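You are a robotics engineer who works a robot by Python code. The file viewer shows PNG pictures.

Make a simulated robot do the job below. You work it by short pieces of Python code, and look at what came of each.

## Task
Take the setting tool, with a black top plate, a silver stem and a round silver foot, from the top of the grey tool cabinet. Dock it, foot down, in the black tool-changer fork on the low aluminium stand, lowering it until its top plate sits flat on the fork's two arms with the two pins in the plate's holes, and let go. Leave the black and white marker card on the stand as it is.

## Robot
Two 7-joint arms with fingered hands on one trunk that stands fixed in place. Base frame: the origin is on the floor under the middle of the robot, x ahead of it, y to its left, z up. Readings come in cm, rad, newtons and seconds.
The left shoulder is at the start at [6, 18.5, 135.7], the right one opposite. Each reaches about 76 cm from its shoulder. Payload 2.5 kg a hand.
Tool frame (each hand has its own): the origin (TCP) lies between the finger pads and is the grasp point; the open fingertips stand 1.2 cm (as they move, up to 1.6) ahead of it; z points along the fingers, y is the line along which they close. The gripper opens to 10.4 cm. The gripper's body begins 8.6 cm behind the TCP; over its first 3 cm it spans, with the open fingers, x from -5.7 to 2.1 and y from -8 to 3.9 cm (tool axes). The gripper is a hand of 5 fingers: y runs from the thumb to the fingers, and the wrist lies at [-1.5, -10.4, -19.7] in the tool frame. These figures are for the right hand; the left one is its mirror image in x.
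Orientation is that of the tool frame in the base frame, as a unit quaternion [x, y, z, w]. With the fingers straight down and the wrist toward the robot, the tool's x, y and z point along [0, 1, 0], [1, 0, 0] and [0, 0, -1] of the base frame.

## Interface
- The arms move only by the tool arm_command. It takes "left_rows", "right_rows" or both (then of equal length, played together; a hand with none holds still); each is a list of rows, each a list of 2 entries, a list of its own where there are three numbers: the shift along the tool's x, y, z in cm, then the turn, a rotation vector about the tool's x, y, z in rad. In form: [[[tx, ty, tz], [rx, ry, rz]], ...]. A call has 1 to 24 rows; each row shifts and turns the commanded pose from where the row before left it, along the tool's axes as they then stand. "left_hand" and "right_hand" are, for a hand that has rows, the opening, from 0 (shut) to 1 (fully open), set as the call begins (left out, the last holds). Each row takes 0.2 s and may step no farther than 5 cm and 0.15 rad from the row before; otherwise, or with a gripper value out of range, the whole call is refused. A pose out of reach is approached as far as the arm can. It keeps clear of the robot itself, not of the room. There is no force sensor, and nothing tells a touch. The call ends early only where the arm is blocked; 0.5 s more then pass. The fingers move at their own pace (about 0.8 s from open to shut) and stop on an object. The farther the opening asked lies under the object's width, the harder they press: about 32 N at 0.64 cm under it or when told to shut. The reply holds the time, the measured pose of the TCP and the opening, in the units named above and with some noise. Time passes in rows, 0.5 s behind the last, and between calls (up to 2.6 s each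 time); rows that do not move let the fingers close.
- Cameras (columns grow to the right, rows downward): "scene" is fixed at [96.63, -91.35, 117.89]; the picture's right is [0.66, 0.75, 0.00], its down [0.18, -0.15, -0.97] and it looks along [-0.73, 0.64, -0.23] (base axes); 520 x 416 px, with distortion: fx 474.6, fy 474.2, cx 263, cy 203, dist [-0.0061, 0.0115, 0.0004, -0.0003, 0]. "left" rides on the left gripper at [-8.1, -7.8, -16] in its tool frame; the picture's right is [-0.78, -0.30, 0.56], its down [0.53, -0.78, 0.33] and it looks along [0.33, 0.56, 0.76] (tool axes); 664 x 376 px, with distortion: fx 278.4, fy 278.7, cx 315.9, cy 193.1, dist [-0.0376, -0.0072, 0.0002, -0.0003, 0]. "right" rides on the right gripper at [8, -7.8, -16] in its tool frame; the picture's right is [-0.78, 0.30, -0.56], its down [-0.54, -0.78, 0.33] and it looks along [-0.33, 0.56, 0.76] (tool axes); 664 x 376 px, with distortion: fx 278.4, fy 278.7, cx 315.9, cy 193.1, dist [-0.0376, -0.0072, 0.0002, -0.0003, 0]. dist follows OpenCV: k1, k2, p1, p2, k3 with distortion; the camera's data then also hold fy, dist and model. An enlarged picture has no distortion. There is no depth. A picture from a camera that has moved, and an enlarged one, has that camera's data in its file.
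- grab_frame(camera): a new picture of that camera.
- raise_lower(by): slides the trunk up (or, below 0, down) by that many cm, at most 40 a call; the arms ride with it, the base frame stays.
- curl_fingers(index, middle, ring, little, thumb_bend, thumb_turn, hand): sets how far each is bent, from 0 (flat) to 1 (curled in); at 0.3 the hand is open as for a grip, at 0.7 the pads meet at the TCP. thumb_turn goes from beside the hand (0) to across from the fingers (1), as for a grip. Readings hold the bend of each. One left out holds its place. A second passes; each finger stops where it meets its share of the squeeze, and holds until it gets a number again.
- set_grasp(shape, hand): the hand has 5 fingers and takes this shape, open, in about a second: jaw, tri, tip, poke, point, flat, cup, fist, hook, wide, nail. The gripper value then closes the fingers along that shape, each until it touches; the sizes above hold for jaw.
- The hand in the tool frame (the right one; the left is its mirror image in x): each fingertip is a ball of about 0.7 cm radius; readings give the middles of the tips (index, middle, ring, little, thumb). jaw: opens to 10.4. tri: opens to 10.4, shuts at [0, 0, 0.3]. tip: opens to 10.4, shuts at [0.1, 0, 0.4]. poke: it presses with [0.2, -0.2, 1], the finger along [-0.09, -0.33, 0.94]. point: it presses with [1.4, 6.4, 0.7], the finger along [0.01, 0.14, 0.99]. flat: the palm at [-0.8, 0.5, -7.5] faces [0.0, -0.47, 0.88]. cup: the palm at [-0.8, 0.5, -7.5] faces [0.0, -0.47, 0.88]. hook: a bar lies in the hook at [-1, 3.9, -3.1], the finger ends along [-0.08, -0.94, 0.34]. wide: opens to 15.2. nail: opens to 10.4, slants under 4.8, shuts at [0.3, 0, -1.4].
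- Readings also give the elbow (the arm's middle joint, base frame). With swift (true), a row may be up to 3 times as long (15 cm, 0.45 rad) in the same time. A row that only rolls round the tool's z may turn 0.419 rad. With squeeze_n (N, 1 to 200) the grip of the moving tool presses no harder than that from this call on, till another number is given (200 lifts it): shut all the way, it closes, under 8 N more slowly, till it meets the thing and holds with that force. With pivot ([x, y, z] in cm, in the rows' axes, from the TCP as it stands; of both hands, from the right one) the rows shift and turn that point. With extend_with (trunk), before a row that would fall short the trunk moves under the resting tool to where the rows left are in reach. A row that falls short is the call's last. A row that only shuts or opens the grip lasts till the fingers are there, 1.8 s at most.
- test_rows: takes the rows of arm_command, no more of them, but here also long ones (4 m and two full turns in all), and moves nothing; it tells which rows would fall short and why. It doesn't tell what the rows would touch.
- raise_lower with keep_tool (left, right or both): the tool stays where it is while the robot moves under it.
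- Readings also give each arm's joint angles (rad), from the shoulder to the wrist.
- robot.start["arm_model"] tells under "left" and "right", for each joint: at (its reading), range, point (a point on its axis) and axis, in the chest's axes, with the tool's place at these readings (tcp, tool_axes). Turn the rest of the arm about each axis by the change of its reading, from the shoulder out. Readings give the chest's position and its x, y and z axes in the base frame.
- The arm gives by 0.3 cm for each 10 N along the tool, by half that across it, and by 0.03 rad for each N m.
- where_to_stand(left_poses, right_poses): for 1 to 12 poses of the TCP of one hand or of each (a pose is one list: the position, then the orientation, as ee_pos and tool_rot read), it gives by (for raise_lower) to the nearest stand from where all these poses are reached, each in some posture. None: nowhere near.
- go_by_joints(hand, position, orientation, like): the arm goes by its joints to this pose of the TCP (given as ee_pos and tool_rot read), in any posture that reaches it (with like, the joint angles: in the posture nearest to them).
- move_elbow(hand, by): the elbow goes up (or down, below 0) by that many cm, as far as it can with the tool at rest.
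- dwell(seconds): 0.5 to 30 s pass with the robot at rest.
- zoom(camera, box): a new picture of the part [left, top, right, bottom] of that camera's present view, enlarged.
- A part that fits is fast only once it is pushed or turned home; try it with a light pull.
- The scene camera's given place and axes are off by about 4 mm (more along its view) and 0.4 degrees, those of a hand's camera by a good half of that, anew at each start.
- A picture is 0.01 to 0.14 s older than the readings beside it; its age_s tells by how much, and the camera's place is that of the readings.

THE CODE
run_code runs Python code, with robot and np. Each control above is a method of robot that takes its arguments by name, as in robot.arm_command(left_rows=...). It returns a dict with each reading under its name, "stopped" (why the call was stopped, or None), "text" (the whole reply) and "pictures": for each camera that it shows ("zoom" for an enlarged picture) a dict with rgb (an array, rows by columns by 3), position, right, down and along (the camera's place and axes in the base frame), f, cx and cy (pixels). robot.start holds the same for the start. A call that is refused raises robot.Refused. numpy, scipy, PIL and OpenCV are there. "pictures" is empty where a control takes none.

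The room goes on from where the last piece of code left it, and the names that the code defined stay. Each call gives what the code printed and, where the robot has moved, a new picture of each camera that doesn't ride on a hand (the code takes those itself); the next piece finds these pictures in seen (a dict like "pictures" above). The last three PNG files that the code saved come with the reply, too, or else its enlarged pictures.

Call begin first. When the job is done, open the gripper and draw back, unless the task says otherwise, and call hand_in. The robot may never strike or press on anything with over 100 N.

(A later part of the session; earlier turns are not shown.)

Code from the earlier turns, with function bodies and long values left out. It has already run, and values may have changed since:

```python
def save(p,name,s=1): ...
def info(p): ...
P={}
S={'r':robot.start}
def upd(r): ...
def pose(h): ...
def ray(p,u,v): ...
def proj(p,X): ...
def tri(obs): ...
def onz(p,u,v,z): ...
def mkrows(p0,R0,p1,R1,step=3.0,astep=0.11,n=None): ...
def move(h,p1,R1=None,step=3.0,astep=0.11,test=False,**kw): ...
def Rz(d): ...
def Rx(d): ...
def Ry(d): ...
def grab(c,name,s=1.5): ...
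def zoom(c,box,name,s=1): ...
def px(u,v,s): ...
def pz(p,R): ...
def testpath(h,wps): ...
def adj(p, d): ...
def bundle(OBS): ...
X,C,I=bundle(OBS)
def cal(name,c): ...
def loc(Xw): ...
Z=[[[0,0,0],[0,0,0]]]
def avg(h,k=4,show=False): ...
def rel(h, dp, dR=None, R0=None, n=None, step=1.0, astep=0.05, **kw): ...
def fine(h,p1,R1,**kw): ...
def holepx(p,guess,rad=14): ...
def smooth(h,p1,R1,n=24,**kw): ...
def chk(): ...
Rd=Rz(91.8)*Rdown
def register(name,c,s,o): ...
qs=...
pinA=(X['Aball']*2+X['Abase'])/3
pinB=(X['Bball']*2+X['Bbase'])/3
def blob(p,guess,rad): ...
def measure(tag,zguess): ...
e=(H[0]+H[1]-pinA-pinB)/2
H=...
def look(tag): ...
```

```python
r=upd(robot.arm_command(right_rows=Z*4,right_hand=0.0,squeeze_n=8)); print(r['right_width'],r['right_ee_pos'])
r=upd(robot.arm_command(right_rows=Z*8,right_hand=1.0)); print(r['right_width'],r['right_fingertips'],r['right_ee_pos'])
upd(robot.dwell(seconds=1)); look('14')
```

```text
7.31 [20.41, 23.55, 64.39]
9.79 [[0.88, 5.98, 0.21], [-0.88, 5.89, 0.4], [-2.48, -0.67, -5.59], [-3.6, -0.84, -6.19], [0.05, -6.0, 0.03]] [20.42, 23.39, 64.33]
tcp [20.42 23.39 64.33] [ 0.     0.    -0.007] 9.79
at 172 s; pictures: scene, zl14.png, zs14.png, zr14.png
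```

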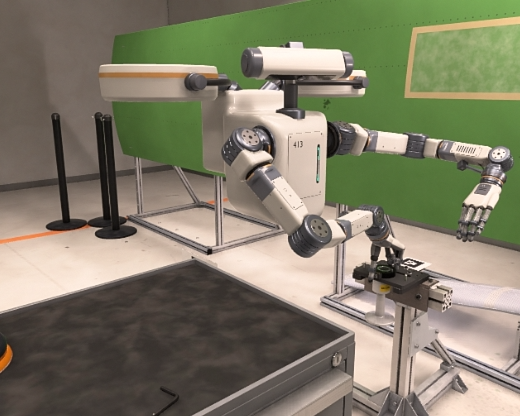

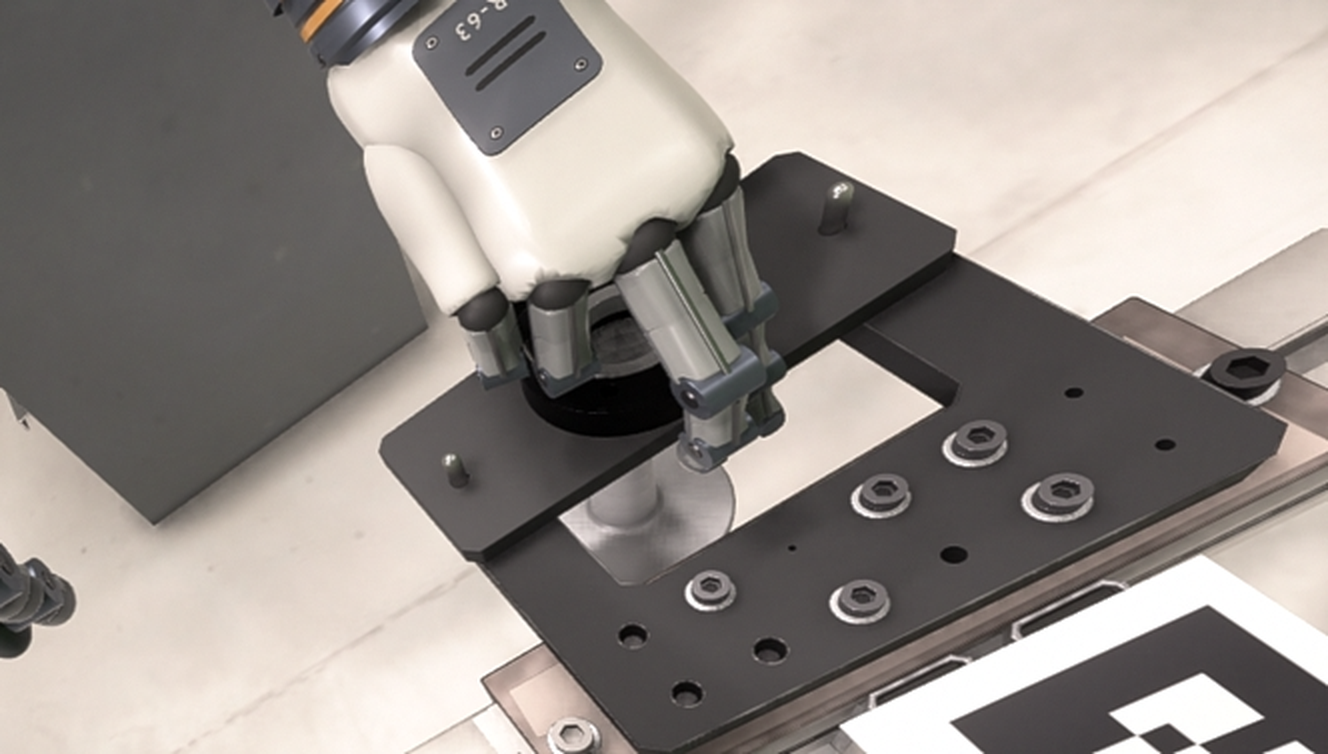

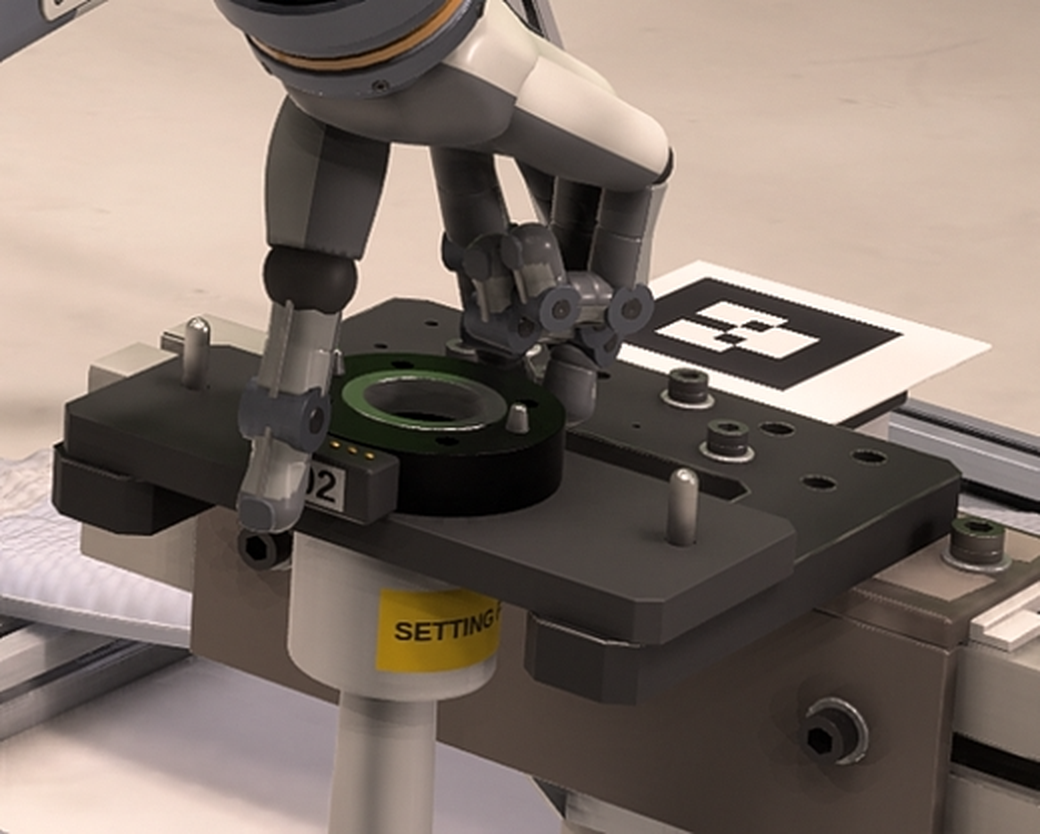

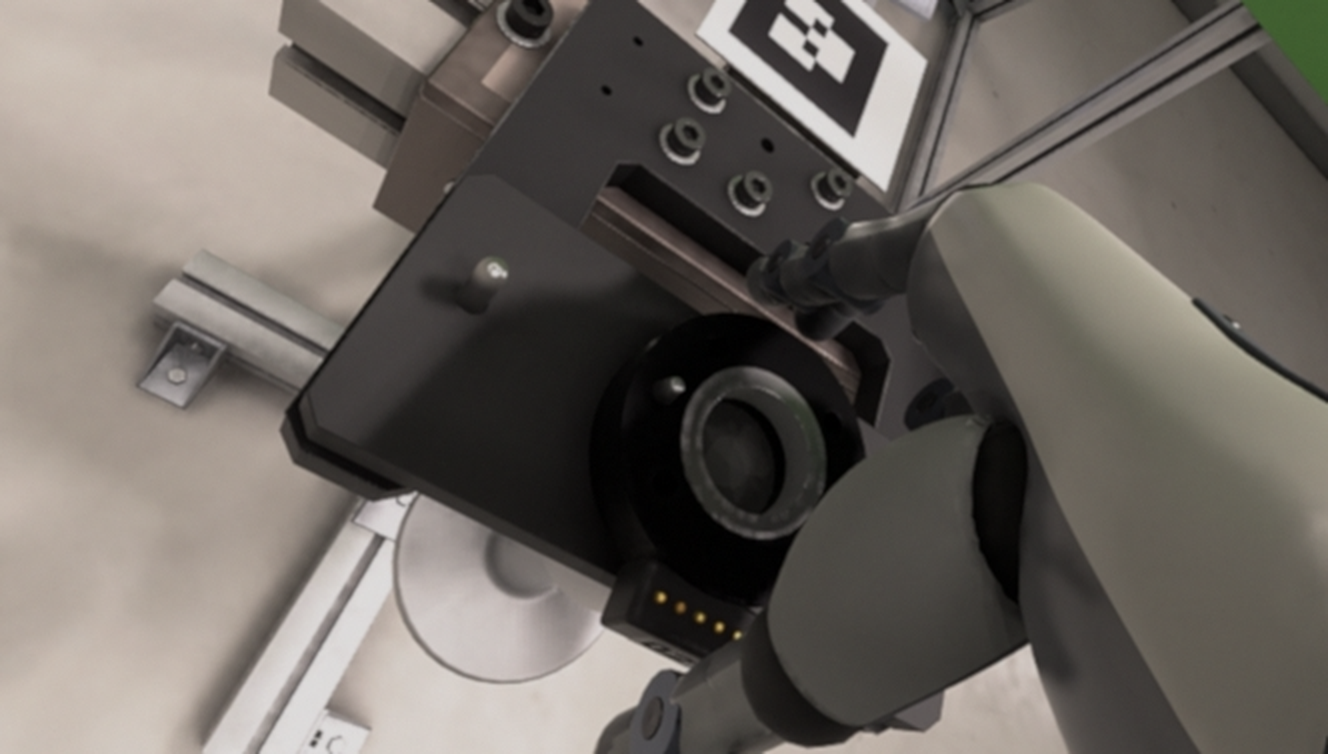

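```python
p,R=pose('right')
smooth('right',p+[0,0,10],Rd,n=14)
smooth('right',[30,8,78],Rd,n=14)
upd(robot.dwell(seconds=1))
zoom('left',[380,10,664,230],'zl15',2); zoom('scene',[348,235,436,305],'zs15',2)
r=upd(robot.raise_lower(by=20)); upd(robot.dwell(seconds=2)); print(r['right_ee_pos'],r['left_ee_pos'])
zoom('scene',[335,240,460,340],'zs16',2)
q0=adj(P['zl15'],C['left']); o={k:tuple(blob(P['zl15'],proj(q0,X[k])[0],r_)) for k,r_ in dict(h1=10,h2=10,h3=12,h4=6,h5=13,h6=12,h7=12).items()}
ql=register('zl15','left',1,o)
for nm,l,s_ in [('Afar',(955,230),(205,346)),('Anear',(799,152),(66,403)),('Bfar',(465,551),(793,523)),('Bnear',(379,450),(665,600))]:
    print(nm,tri([(ql,*px(*l,2)),(qs,*px(*s_,2))]))
```

```text
right at [20.24 23.66 74.34] err [-0.18  0.27  0.01] rot err [0.    0.    0.001] w 9.79 elbow [27.63, -11.55, 87.89] chest z 103.35 None
right at [30.11  7.99 78.05] err [ 0.11 -0.01  0.05] rot err [0.    0.    0.001] w 9.79 elbow [29.02, -27.92, 92.55] chest z 103.32 None
[30.21, 8.04, 98.04] [40.0, 35.78, 98.39]
zl15 rms 0.32 max 0.67 [-0.038  0.048 -0.045 -0.001  0.    -0.001]
Afar (array([11.487, 27.021, 62.961]), array([0.006, 0.006]))
Anear (array([11.654, 20.866, 62.955]), array([0.03, 0.03]))
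Bfar (array([28.891, 27.797, 63.073]), array([0.093, 0.093]))
Bnear (array([29.198, 21.464, 62.993]), array([0.008, 0.008]))
at 187 s; pictures: scene, zl15.png, zs15.png, zs16.png
```

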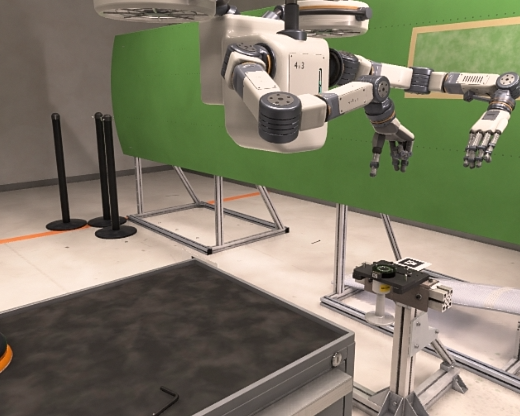

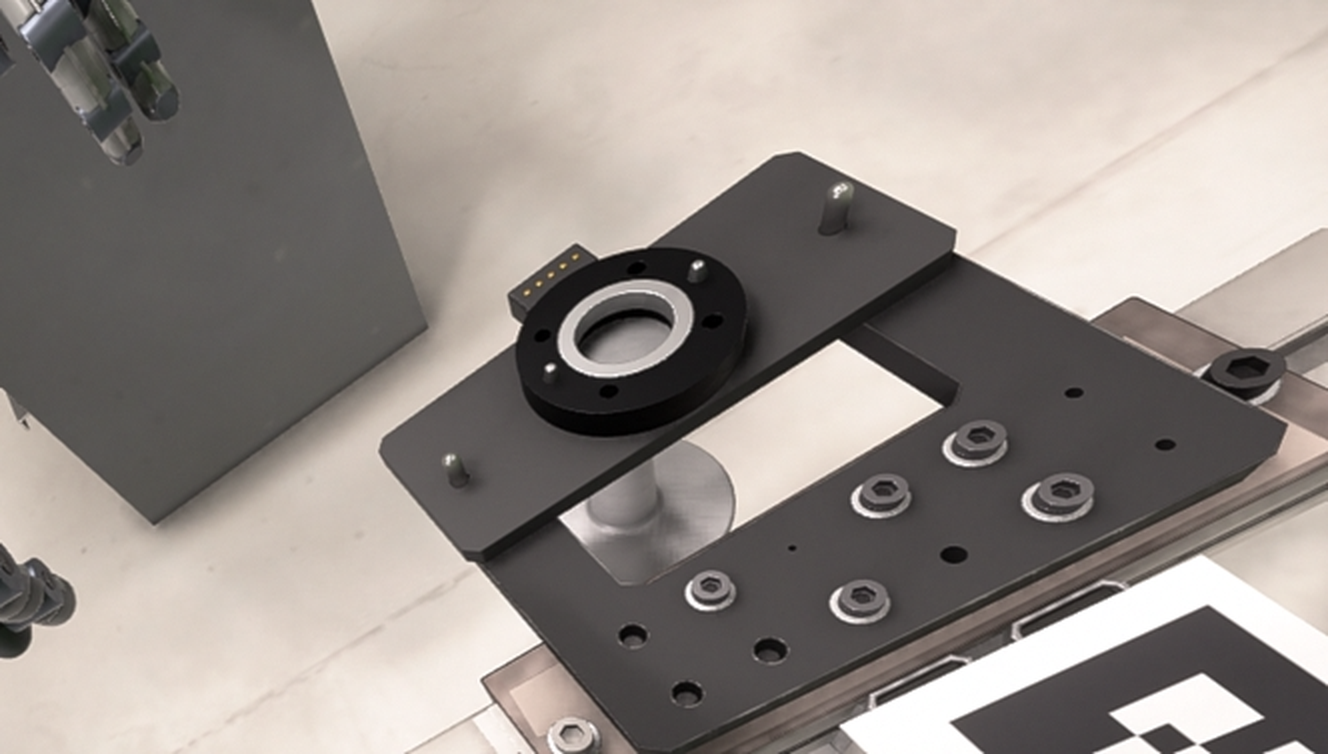

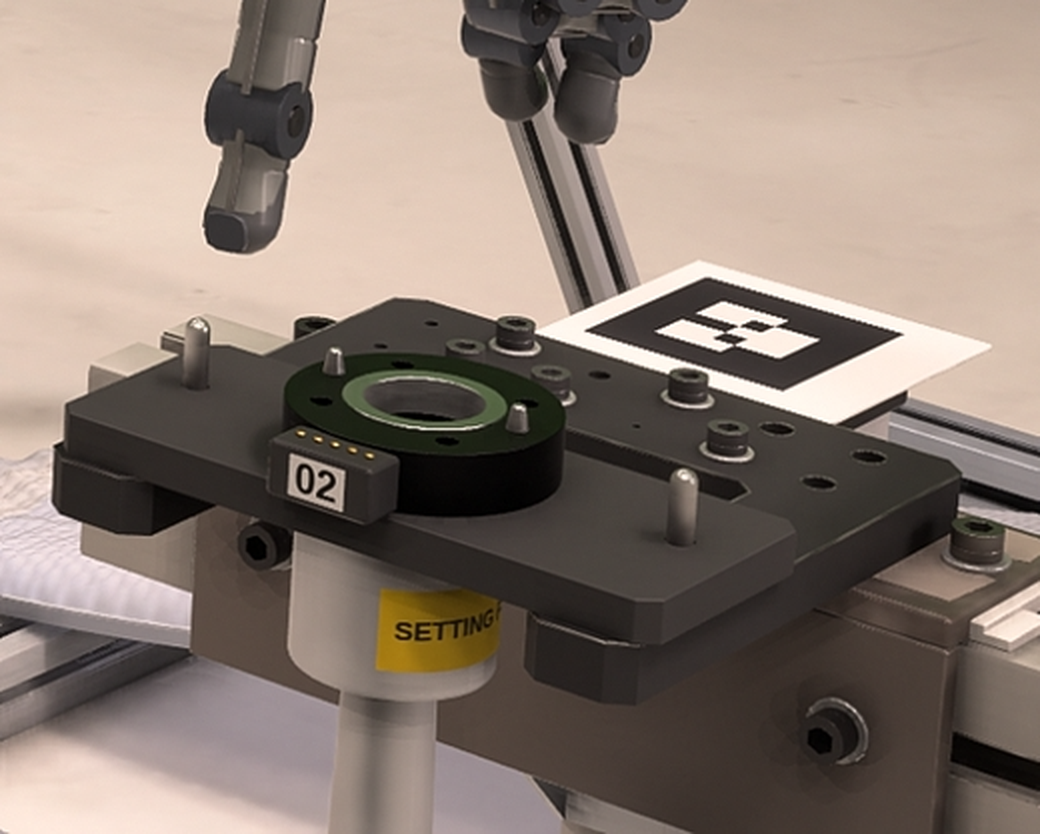

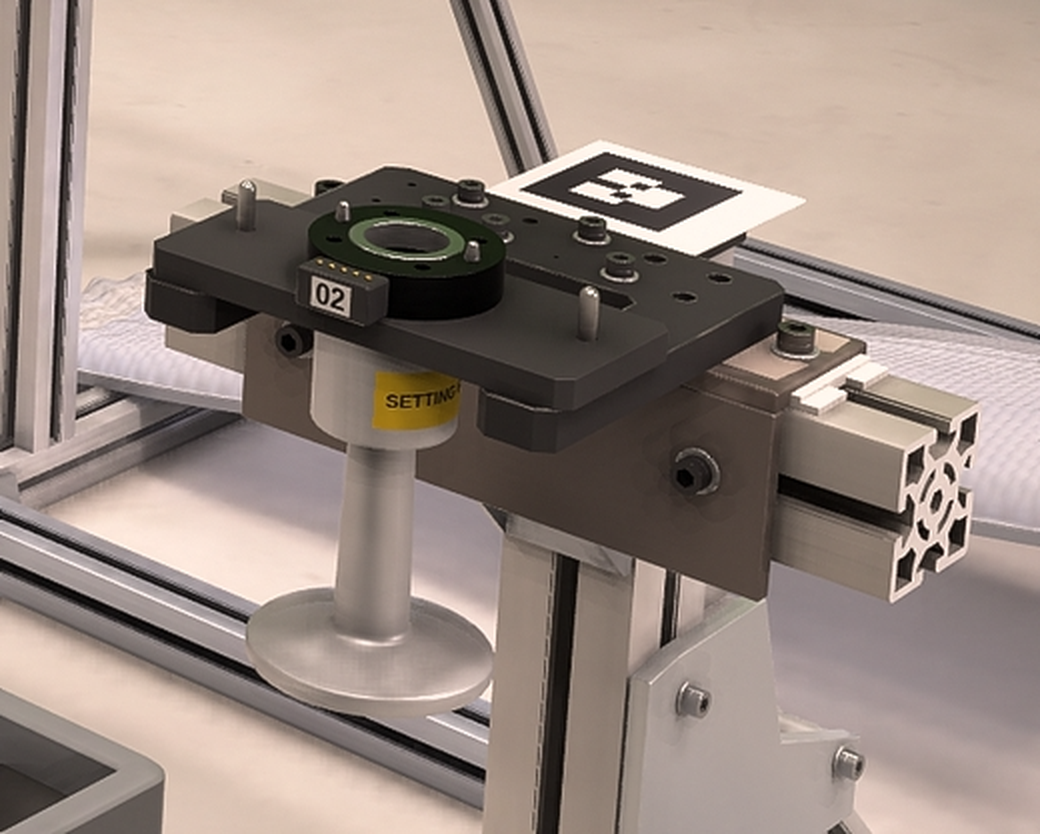

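Request:
hand_in()

```text
Handed in.
```

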